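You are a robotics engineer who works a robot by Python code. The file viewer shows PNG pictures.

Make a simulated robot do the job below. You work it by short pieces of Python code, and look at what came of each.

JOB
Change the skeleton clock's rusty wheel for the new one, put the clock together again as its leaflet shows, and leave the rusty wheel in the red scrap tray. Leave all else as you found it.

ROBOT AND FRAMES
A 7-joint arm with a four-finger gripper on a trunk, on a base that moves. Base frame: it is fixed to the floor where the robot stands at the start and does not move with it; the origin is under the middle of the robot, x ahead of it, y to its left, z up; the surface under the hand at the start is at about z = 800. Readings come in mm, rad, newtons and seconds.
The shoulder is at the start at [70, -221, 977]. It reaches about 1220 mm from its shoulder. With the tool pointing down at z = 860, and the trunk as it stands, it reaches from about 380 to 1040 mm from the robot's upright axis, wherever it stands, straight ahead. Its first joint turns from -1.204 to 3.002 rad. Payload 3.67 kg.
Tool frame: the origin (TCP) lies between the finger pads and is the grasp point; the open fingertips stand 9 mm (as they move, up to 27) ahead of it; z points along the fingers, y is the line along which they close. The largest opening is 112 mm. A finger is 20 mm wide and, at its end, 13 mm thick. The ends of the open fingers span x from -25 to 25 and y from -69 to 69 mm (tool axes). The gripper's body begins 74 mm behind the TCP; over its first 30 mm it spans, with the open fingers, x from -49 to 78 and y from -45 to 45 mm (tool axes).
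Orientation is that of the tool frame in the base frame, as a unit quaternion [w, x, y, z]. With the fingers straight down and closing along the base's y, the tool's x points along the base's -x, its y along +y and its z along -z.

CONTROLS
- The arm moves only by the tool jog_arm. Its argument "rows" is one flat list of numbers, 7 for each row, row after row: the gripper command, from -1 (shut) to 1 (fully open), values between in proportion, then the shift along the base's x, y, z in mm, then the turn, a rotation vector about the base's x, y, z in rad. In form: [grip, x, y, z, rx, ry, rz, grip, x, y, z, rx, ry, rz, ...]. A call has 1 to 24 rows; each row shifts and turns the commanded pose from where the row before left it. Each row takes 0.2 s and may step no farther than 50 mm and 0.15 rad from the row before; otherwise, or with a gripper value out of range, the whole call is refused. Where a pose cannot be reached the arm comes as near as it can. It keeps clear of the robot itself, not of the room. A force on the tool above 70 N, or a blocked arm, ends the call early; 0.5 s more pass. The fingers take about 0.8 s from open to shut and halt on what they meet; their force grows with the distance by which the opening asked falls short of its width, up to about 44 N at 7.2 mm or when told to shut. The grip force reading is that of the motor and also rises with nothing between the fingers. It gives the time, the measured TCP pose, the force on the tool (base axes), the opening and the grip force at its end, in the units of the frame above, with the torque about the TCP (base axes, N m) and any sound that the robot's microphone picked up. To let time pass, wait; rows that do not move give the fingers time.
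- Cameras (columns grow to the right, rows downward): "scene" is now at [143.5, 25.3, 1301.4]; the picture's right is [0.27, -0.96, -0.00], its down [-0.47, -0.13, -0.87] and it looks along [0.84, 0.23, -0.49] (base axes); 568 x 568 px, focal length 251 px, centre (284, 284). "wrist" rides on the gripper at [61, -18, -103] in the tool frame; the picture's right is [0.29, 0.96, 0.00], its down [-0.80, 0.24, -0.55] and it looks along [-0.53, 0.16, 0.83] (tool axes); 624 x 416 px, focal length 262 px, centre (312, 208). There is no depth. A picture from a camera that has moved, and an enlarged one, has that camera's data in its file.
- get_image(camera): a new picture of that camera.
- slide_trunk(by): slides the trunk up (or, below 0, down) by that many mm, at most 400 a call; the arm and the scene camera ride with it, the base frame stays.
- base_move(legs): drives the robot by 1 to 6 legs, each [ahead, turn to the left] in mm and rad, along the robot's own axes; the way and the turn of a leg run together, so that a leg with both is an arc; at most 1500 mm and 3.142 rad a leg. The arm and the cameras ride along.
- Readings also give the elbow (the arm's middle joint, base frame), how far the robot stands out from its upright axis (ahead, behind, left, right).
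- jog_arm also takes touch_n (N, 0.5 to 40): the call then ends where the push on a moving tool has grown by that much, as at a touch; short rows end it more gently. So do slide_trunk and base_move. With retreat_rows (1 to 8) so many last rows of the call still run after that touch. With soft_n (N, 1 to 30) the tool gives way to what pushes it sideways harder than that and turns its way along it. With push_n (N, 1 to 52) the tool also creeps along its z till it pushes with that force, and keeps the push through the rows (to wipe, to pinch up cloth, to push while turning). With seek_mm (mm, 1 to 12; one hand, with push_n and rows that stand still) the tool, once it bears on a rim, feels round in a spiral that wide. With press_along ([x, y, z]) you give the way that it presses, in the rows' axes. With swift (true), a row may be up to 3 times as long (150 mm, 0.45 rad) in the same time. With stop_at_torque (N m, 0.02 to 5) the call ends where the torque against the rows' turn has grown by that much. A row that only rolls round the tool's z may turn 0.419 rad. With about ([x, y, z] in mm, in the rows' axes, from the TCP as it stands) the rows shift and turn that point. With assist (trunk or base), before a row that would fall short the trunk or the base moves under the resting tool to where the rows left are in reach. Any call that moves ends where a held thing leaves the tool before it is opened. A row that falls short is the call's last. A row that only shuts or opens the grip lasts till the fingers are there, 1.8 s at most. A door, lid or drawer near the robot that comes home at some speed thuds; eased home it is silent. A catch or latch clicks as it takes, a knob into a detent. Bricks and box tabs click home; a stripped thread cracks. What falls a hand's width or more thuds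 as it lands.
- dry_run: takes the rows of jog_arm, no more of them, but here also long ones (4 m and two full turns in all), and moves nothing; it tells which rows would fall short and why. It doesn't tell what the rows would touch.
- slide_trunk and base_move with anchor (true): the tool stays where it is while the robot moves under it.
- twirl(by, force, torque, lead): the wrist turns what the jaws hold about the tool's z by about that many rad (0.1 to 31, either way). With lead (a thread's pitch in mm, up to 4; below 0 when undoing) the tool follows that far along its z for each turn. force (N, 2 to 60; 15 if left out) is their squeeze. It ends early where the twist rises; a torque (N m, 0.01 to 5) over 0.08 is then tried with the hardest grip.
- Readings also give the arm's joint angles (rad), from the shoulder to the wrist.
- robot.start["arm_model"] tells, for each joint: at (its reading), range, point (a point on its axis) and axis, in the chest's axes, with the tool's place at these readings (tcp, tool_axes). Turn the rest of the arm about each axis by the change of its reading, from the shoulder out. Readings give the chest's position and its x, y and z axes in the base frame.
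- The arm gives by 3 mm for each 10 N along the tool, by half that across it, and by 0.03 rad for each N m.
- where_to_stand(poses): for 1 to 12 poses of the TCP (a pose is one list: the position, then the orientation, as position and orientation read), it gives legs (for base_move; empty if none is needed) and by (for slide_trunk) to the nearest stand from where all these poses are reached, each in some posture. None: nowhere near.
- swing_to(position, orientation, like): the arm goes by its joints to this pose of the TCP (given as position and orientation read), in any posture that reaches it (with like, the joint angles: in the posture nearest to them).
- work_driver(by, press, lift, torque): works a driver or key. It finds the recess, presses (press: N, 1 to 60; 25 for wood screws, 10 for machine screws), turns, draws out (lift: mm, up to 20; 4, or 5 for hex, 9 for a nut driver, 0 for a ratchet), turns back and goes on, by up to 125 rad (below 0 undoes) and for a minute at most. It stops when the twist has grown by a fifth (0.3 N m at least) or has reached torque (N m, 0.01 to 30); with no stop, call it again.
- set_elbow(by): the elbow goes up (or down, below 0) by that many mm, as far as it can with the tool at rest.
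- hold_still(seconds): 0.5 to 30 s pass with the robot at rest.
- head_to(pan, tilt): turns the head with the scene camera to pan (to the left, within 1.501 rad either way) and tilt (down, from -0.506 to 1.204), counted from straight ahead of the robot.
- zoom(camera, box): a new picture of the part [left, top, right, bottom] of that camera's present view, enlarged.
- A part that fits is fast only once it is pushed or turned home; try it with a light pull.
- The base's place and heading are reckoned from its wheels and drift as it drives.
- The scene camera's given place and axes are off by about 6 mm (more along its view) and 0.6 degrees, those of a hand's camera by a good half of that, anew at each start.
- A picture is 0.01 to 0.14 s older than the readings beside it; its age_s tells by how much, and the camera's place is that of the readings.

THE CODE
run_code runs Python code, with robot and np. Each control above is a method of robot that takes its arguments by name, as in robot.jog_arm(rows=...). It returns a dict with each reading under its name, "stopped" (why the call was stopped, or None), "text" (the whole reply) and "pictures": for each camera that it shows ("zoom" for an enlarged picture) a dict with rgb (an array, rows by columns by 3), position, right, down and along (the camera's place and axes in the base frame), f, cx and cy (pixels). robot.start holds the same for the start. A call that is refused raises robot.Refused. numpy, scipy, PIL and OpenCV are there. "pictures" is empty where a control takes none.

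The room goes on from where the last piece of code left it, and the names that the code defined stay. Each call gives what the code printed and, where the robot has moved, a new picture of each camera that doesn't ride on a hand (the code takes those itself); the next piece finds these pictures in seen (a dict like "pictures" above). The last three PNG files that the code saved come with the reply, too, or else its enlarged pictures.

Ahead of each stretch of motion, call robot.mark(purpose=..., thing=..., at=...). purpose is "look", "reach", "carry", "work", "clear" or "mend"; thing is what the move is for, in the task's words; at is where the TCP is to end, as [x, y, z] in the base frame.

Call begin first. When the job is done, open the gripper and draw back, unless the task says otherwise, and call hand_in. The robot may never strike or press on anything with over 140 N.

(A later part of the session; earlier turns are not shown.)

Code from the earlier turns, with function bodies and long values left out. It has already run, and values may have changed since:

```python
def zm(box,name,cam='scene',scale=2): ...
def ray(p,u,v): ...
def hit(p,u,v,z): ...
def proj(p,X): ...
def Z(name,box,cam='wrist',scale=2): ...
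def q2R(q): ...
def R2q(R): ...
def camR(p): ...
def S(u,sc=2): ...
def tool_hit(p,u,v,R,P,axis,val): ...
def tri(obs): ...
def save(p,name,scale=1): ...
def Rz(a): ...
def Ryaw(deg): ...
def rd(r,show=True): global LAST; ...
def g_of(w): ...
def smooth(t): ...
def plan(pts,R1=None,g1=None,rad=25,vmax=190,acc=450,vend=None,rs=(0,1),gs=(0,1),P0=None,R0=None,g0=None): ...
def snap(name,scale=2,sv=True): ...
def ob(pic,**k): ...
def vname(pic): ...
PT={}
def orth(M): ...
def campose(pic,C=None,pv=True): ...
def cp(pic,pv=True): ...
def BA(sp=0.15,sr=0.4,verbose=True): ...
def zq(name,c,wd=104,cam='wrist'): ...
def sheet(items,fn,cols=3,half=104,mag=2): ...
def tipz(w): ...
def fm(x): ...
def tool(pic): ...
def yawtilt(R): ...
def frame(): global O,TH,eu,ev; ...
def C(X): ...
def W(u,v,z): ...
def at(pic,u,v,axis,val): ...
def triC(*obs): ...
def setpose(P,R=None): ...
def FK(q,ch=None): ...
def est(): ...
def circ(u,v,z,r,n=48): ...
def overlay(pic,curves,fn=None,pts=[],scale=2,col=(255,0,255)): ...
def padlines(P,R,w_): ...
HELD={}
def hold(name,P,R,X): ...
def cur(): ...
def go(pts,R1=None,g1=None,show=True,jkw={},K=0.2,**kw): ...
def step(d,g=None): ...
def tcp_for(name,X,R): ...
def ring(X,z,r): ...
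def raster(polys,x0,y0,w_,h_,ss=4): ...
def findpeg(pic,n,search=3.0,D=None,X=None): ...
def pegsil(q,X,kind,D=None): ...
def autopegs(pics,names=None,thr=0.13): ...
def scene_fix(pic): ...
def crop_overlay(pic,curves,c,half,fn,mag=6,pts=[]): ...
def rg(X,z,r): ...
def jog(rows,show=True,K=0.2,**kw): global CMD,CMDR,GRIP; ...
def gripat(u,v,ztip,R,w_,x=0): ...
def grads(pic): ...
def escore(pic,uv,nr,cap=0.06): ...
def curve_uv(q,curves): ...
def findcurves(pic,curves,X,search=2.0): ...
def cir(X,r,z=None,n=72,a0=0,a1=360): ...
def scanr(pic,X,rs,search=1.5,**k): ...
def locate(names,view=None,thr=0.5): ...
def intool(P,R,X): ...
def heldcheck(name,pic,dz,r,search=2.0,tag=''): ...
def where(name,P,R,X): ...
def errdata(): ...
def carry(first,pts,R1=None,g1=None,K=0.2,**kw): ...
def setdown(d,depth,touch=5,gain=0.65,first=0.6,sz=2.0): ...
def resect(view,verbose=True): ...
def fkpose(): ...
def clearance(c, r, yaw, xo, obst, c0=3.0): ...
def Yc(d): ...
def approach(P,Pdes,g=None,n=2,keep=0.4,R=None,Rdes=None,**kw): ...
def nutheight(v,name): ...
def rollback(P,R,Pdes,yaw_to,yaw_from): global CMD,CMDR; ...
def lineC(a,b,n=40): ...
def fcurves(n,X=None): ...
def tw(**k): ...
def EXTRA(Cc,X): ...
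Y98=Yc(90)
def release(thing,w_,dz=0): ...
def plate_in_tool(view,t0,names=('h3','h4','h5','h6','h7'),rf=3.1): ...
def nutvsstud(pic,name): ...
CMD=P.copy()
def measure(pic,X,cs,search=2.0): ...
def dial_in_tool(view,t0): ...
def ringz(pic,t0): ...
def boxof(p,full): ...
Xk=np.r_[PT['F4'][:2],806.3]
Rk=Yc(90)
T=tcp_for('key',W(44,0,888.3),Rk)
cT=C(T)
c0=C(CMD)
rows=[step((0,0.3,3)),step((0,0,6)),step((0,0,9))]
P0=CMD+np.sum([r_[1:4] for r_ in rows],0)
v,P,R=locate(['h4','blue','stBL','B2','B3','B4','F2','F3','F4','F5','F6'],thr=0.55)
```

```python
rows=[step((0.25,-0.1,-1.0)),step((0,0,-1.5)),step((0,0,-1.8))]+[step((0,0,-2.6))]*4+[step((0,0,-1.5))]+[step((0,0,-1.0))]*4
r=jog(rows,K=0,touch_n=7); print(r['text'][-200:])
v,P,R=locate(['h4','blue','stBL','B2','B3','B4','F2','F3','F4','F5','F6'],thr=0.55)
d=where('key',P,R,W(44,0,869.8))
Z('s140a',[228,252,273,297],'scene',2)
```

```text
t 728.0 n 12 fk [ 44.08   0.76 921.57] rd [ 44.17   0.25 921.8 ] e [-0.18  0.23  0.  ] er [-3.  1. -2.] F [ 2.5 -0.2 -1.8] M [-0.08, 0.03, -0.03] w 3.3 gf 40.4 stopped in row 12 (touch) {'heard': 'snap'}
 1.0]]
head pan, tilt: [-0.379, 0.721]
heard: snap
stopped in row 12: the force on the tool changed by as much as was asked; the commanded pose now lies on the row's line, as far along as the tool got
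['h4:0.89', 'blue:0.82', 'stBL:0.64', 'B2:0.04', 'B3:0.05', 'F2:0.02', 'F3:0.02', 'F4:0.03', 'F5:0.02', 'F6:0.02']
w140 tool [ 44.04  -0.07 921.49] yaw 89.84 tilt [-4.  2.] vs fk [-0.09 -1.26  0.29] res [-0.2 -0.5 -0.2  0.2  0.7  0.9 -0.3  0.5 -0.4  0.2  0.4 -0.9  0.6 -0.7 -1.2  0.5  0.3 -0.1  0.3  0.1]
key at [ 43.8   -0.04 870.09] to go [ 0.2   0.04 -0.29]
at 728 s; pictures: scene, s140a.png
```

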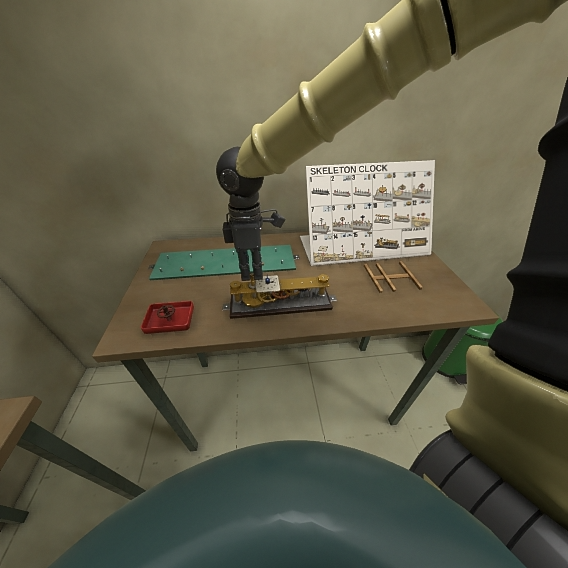

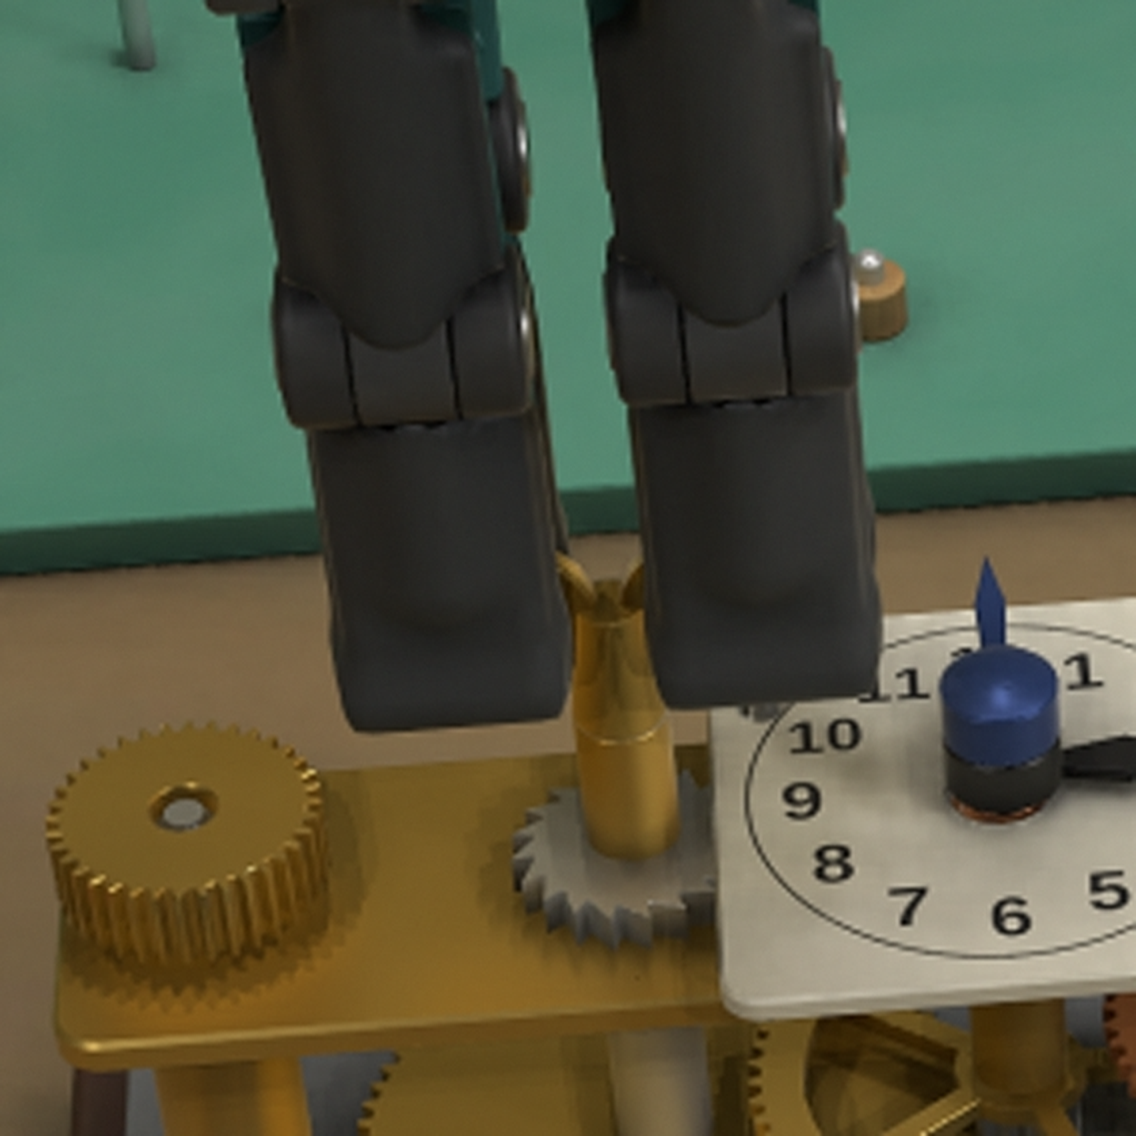

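```python
robot.mark(purpose='work',thing='key',at=list(map(float,CMD)))
r=jog([step((0,0,0.4)),step((0,0,0.3))]+[step((0,0,0))]*3,K=0); print(r.get('mean force'),r.get('heard'))
v,P,R=locate(['h4','blue','stBL','B2','B3','F2','F3','F4','F5','F6'],thr=0.55)
d=where('key',P,R,W(44,0,869.8))
Z('s141a',[228,252,273,297],'scene',2)
```

```text
t 729.0 n 5 fk [ 43.89   0.94 921.64] rd [ 44.28   0.33 921.8 ] e [-0.38  0.4  -0.63] er [-1.  1. -2.] F [-0.2 -0.7 -2.4] M [0.01, 0.02, -0.01] w 3.3 gf 40.7  
[-0.76, 0.09, -2.37] None
['h4:0.89', 'blue:0.83', 'stBL:0.64', 'B2:0.04', 'B3:0.05', 'F2:0.02', 'F3:0.02', 'F4:0.03', 'F5:0.02', 'F6:0.02']
w141 tool [ 44.13  -0.07 921.52] yaw 89.84 tilt [-1.  2.] vs fk [ 0.51 -1.54  0.17] res [-0.2 -0.6 -0.2 -0.1  0.6  1.  -1.1  0.6 -0.4  0.1  0.6 -0.9  0.7 -0.7 -0.5  0.3  0.4  0.   0.5  0.2]
key at [ 43.79  -0.03 870.12] to go [ 0.21  0.03 -0.32]
at 729 s; pictures: scene, s141a.png
```

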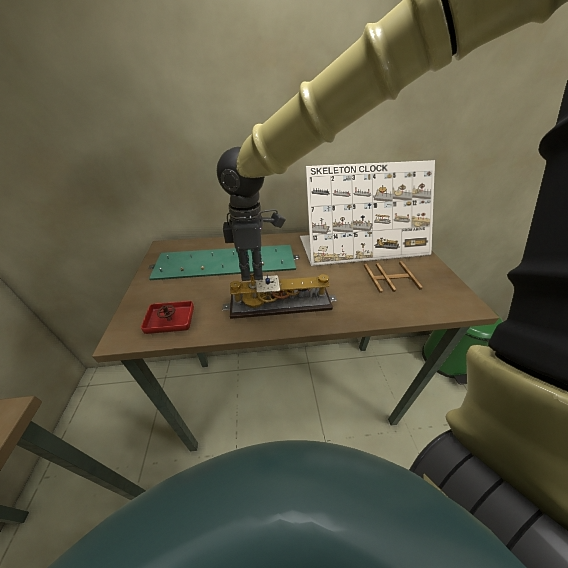

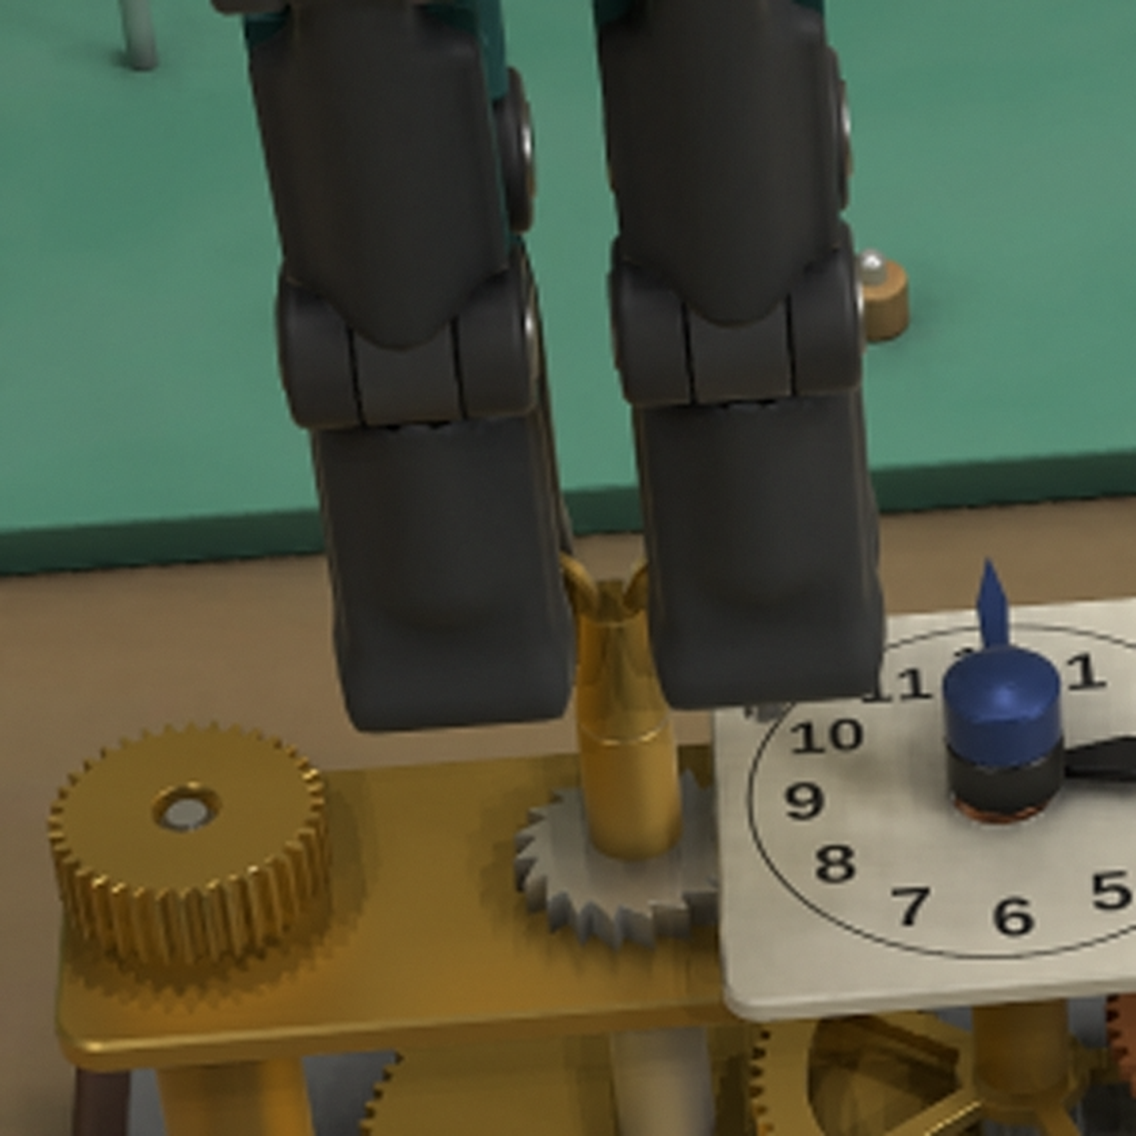

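```python
r=release('key',18,dz=-0.4); print(r.get('heard'))
c0=C(CMD); Te=W(100,-50,1050)
robot.mark(purpose='clear',thing='skeleton clock',at=list(map(float,Te)))
rows=[step((0,0,4)),step((0,0,10))]+plan([W(c0[0],c0[1],985),Te],Y98,1.0,rad=[30],P0=CMD+[0,0,14],gs=(0.1,0.9))
r=jog(rows); print(r.get('heard'))
Z('s142a',[222,252,342,332],'scene',2); Z('s142b',[228,258,288,318],'scene',2); Z('s142c',[280,262,340,322],'scene',2)
```

```text
t 729.6 n 1 fk [ 44.    -0.17 921.65] rd [ 43.81  -0.81 921.4 ] e [-0.27 -0.7  -0.21] er [-3.  1. -1.] F [-0.5  0.1  0.2] M [0.0, 0.01, -0.04] w 17.9 gf 0.1  
None
t 732.3 n 11 fk [  98.59  -49.26 1049.69] rd [  99.11  -49.74 1050.1 ] e [-1.41  0.74 -0.31] er [-2. -0. -2.] F [0.6 0.8 0. ] M [0.01, -0.03, -0.02] w 111.9 gf 0.1  
None
at 732 s; pictures: scene, s142a.png, s142b.png, s142c.png
```

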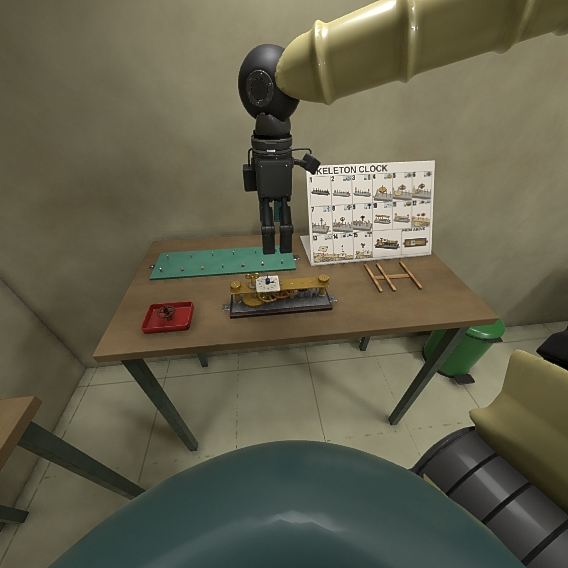

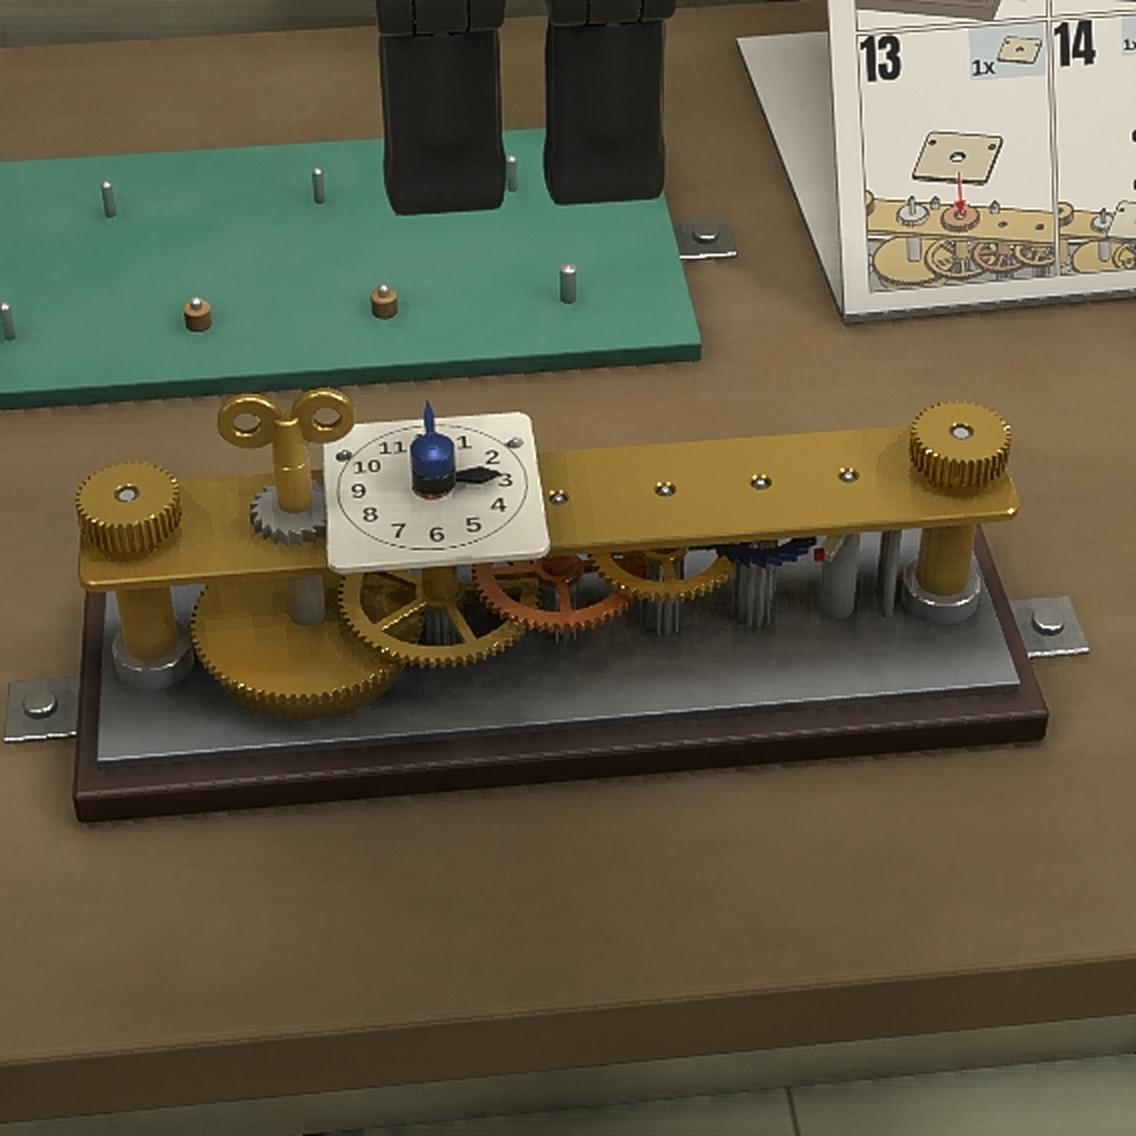

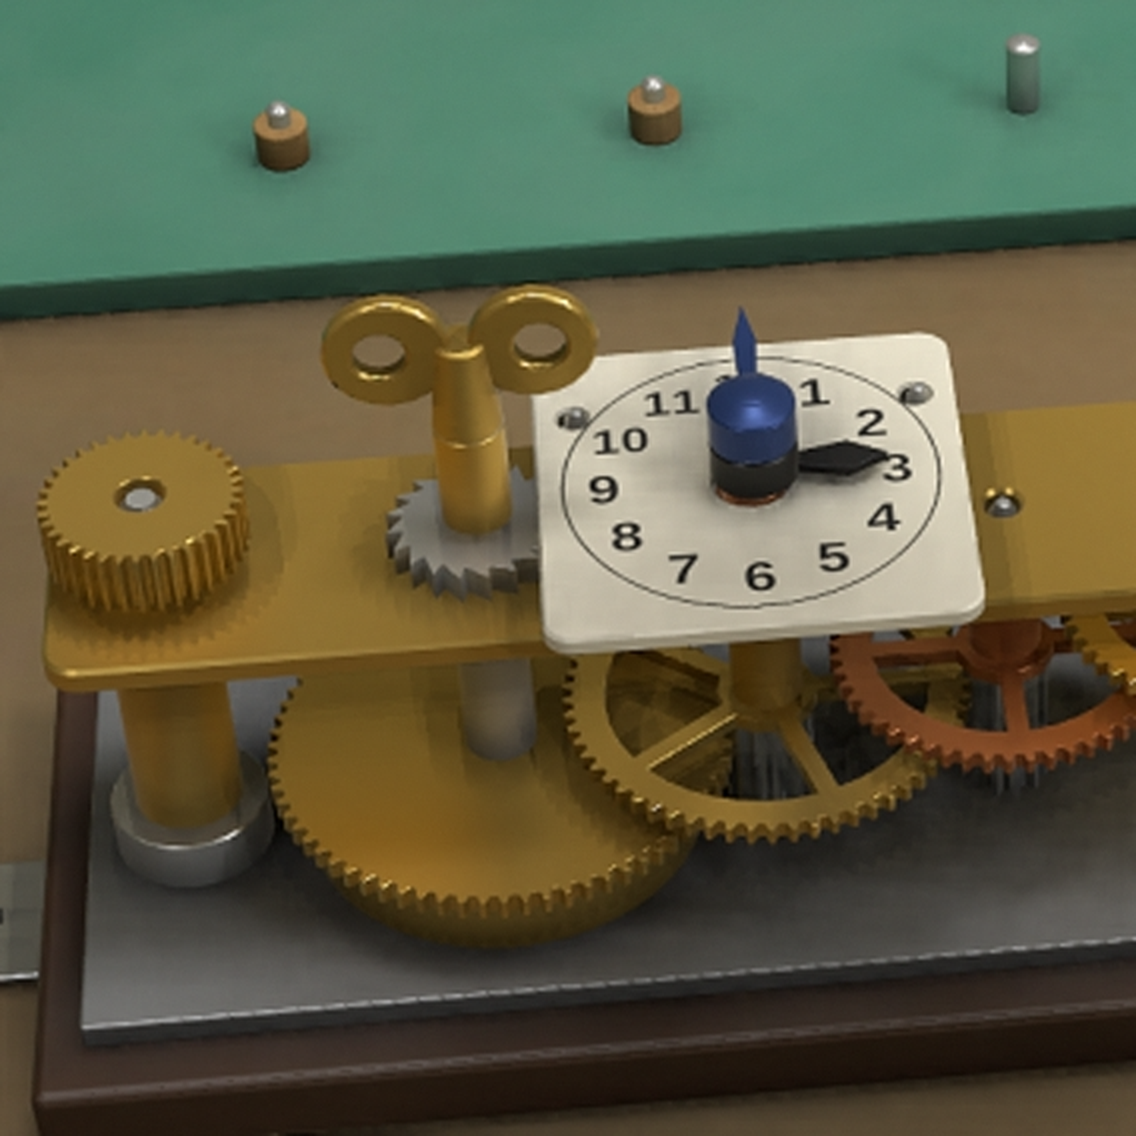

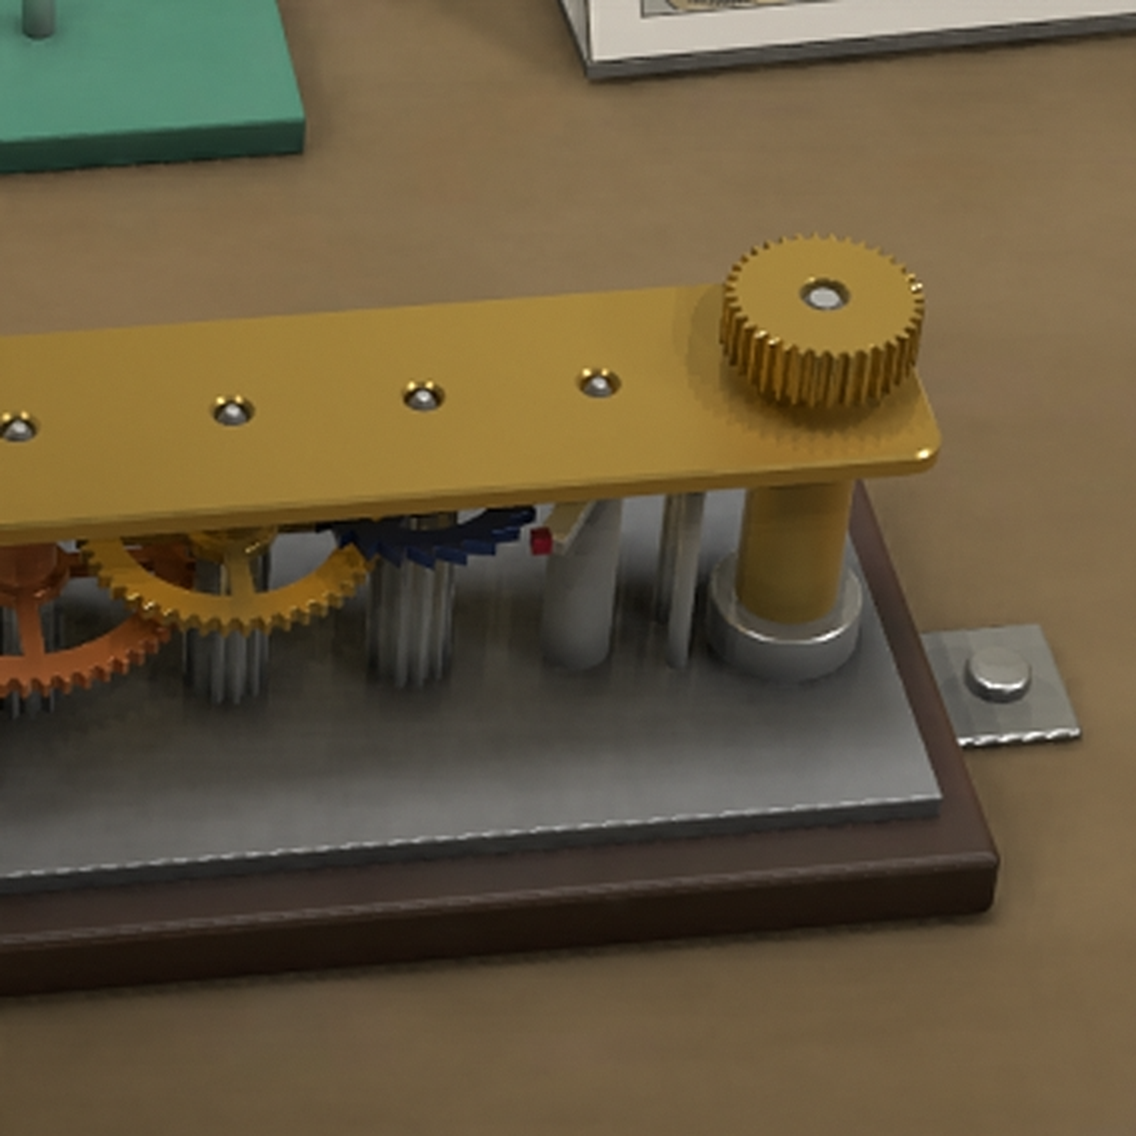

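```python
Z('s143a',[365,215,435,270],'scene',2); Z('s143b',[135,288,200,342],'scene',2)
v,P,R=locate(['h4','h5','h6','h7','nutL','nutR','blue'],thr=0.55)
zq(v+'a',proj(cp(v),W(90,0,875)),wd=330); overlay(v+'a',[cir(PT['blue'],5.9),cir(PT['ring'],25.3),cir(PT['keytop'],3)],'a.png',pts=[PT['bluetip'],PT['blacktip']])
```

```text
['h4:0.9', 'h5:0.91', 'h6:0.9', 'nutL:0.69', 'blue:0.8']
w142 tool [  98.6   -49.92 1049.42] yaw 89.86 tilt [-2.  2.] vs fk [ 0.39 -1.07  0.27] res [ 0.2 -0.2 -0.1 -0.  -0.  -0.   0.1  0.4  0.2  0. ]
at 732 s; pictures: s143a.png, s143b.png, a.png
```

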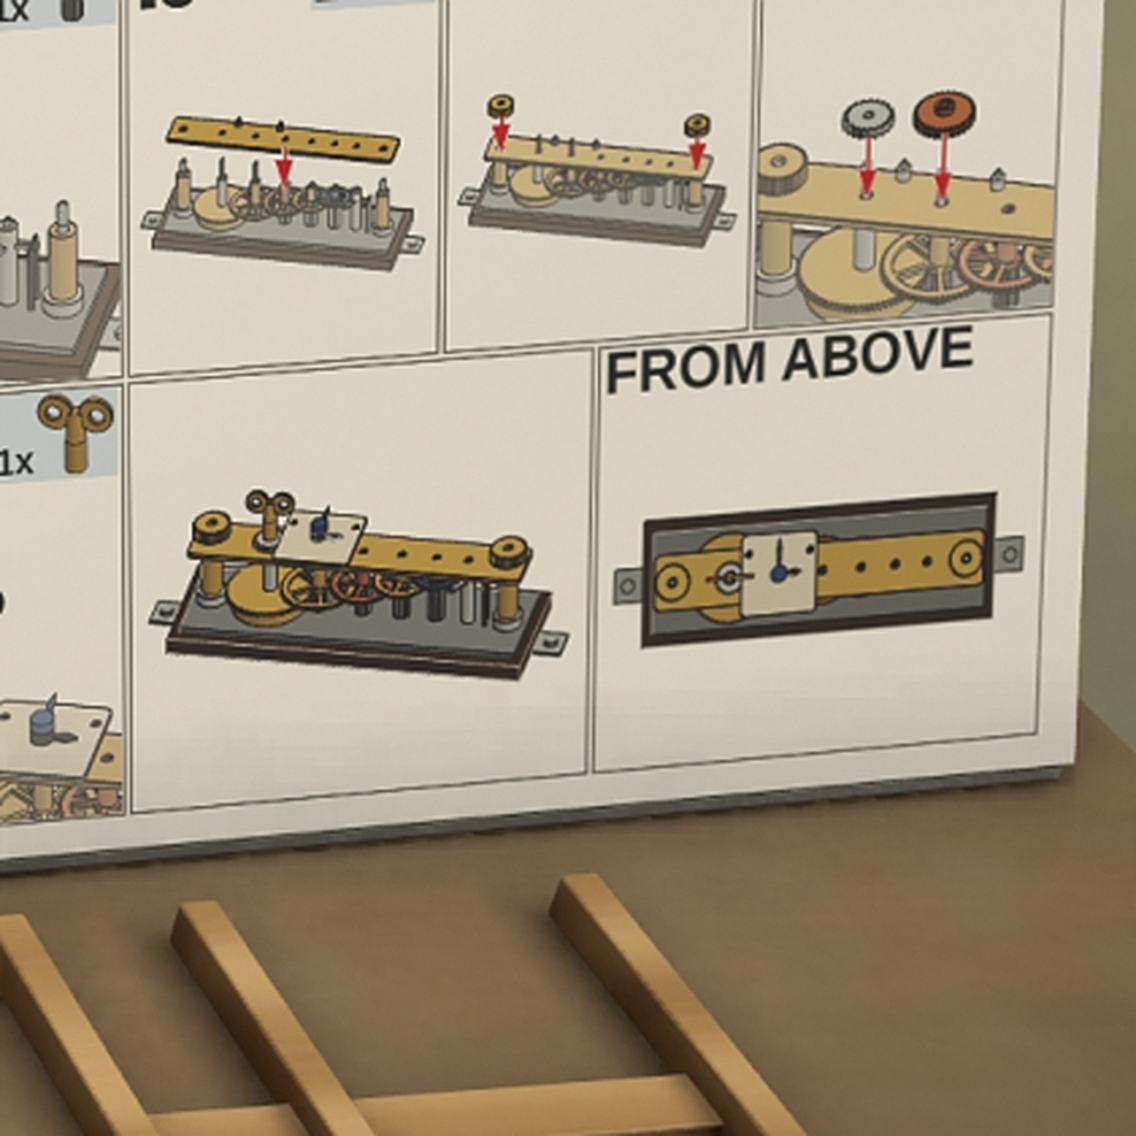

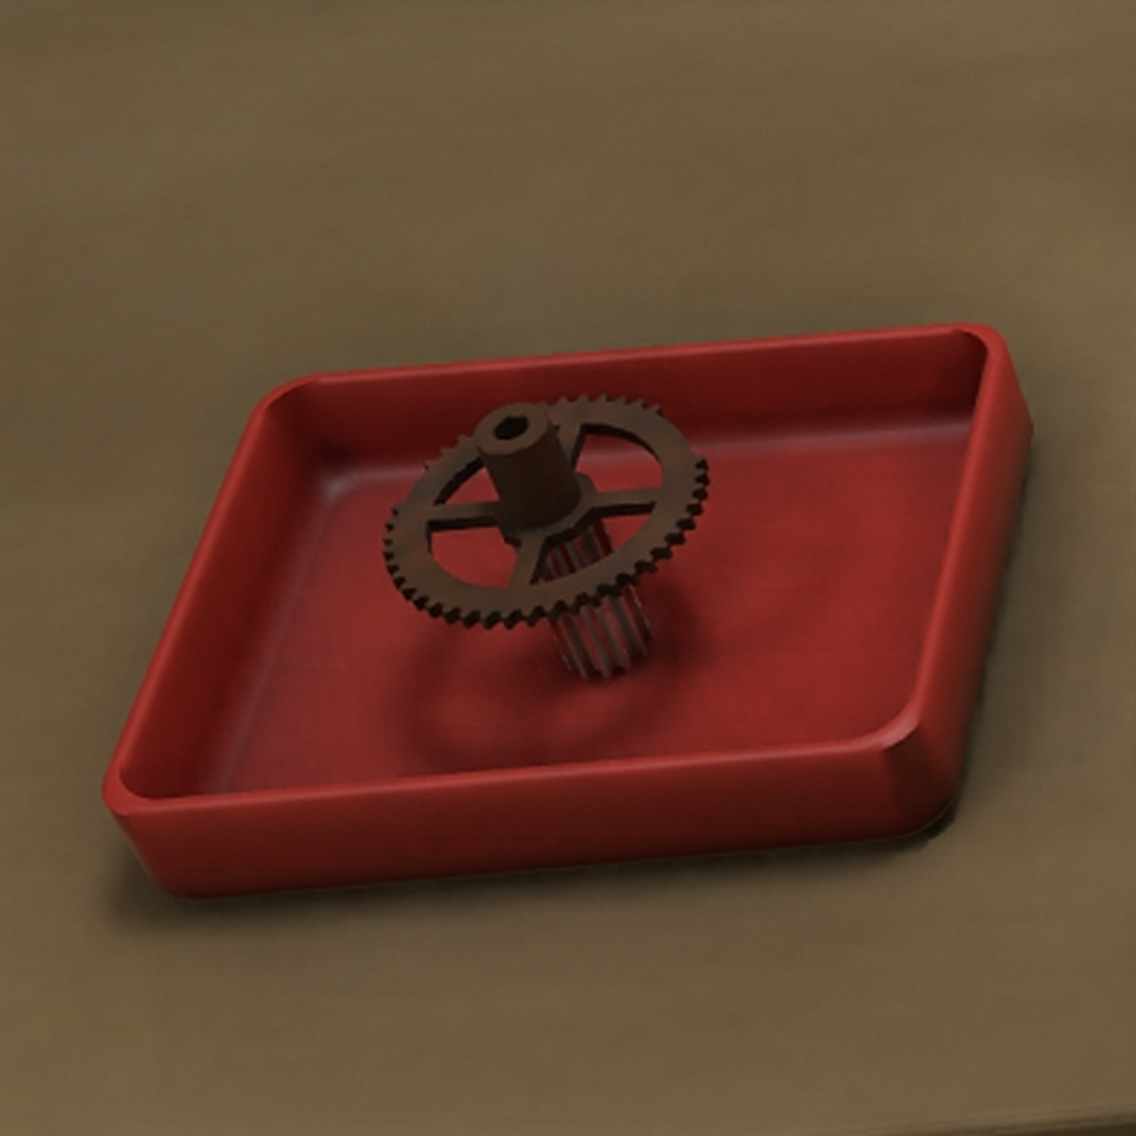

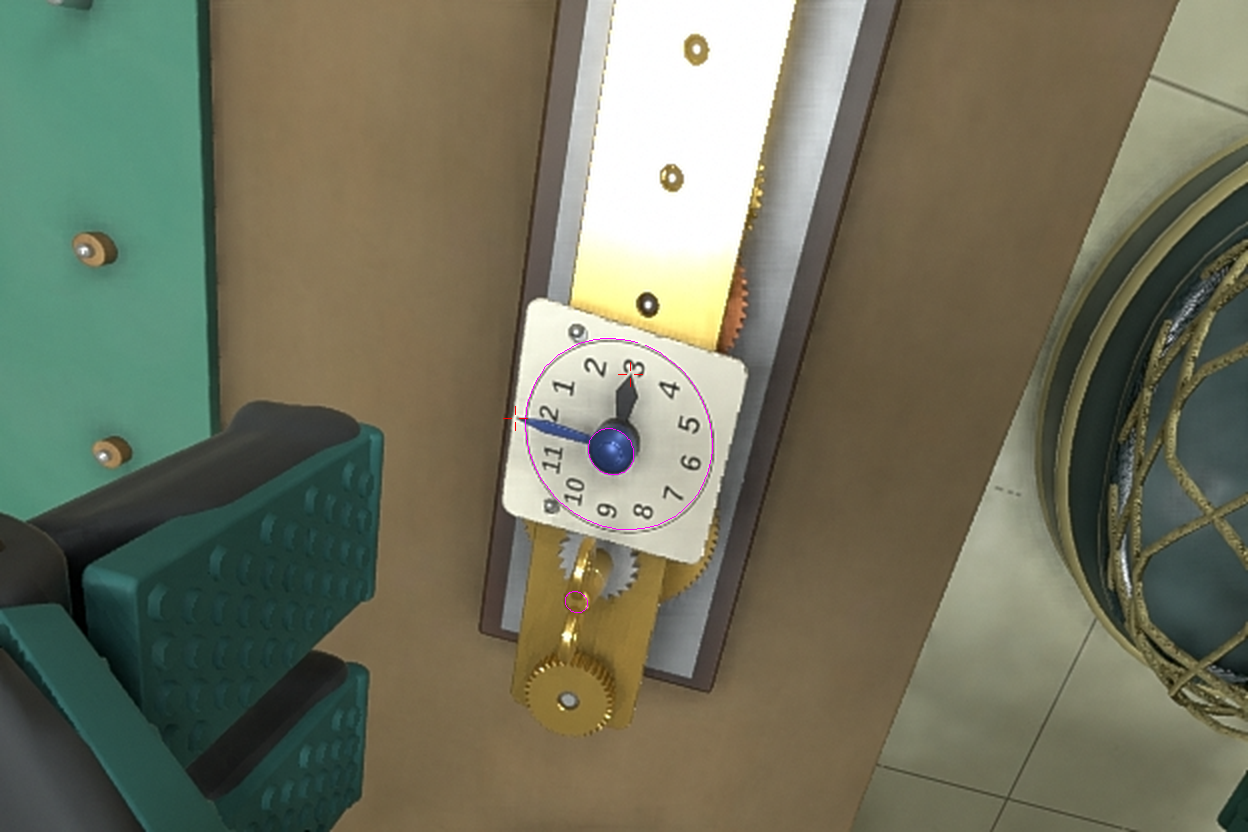

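Request:
hand_in()

```text
Handed in.
```

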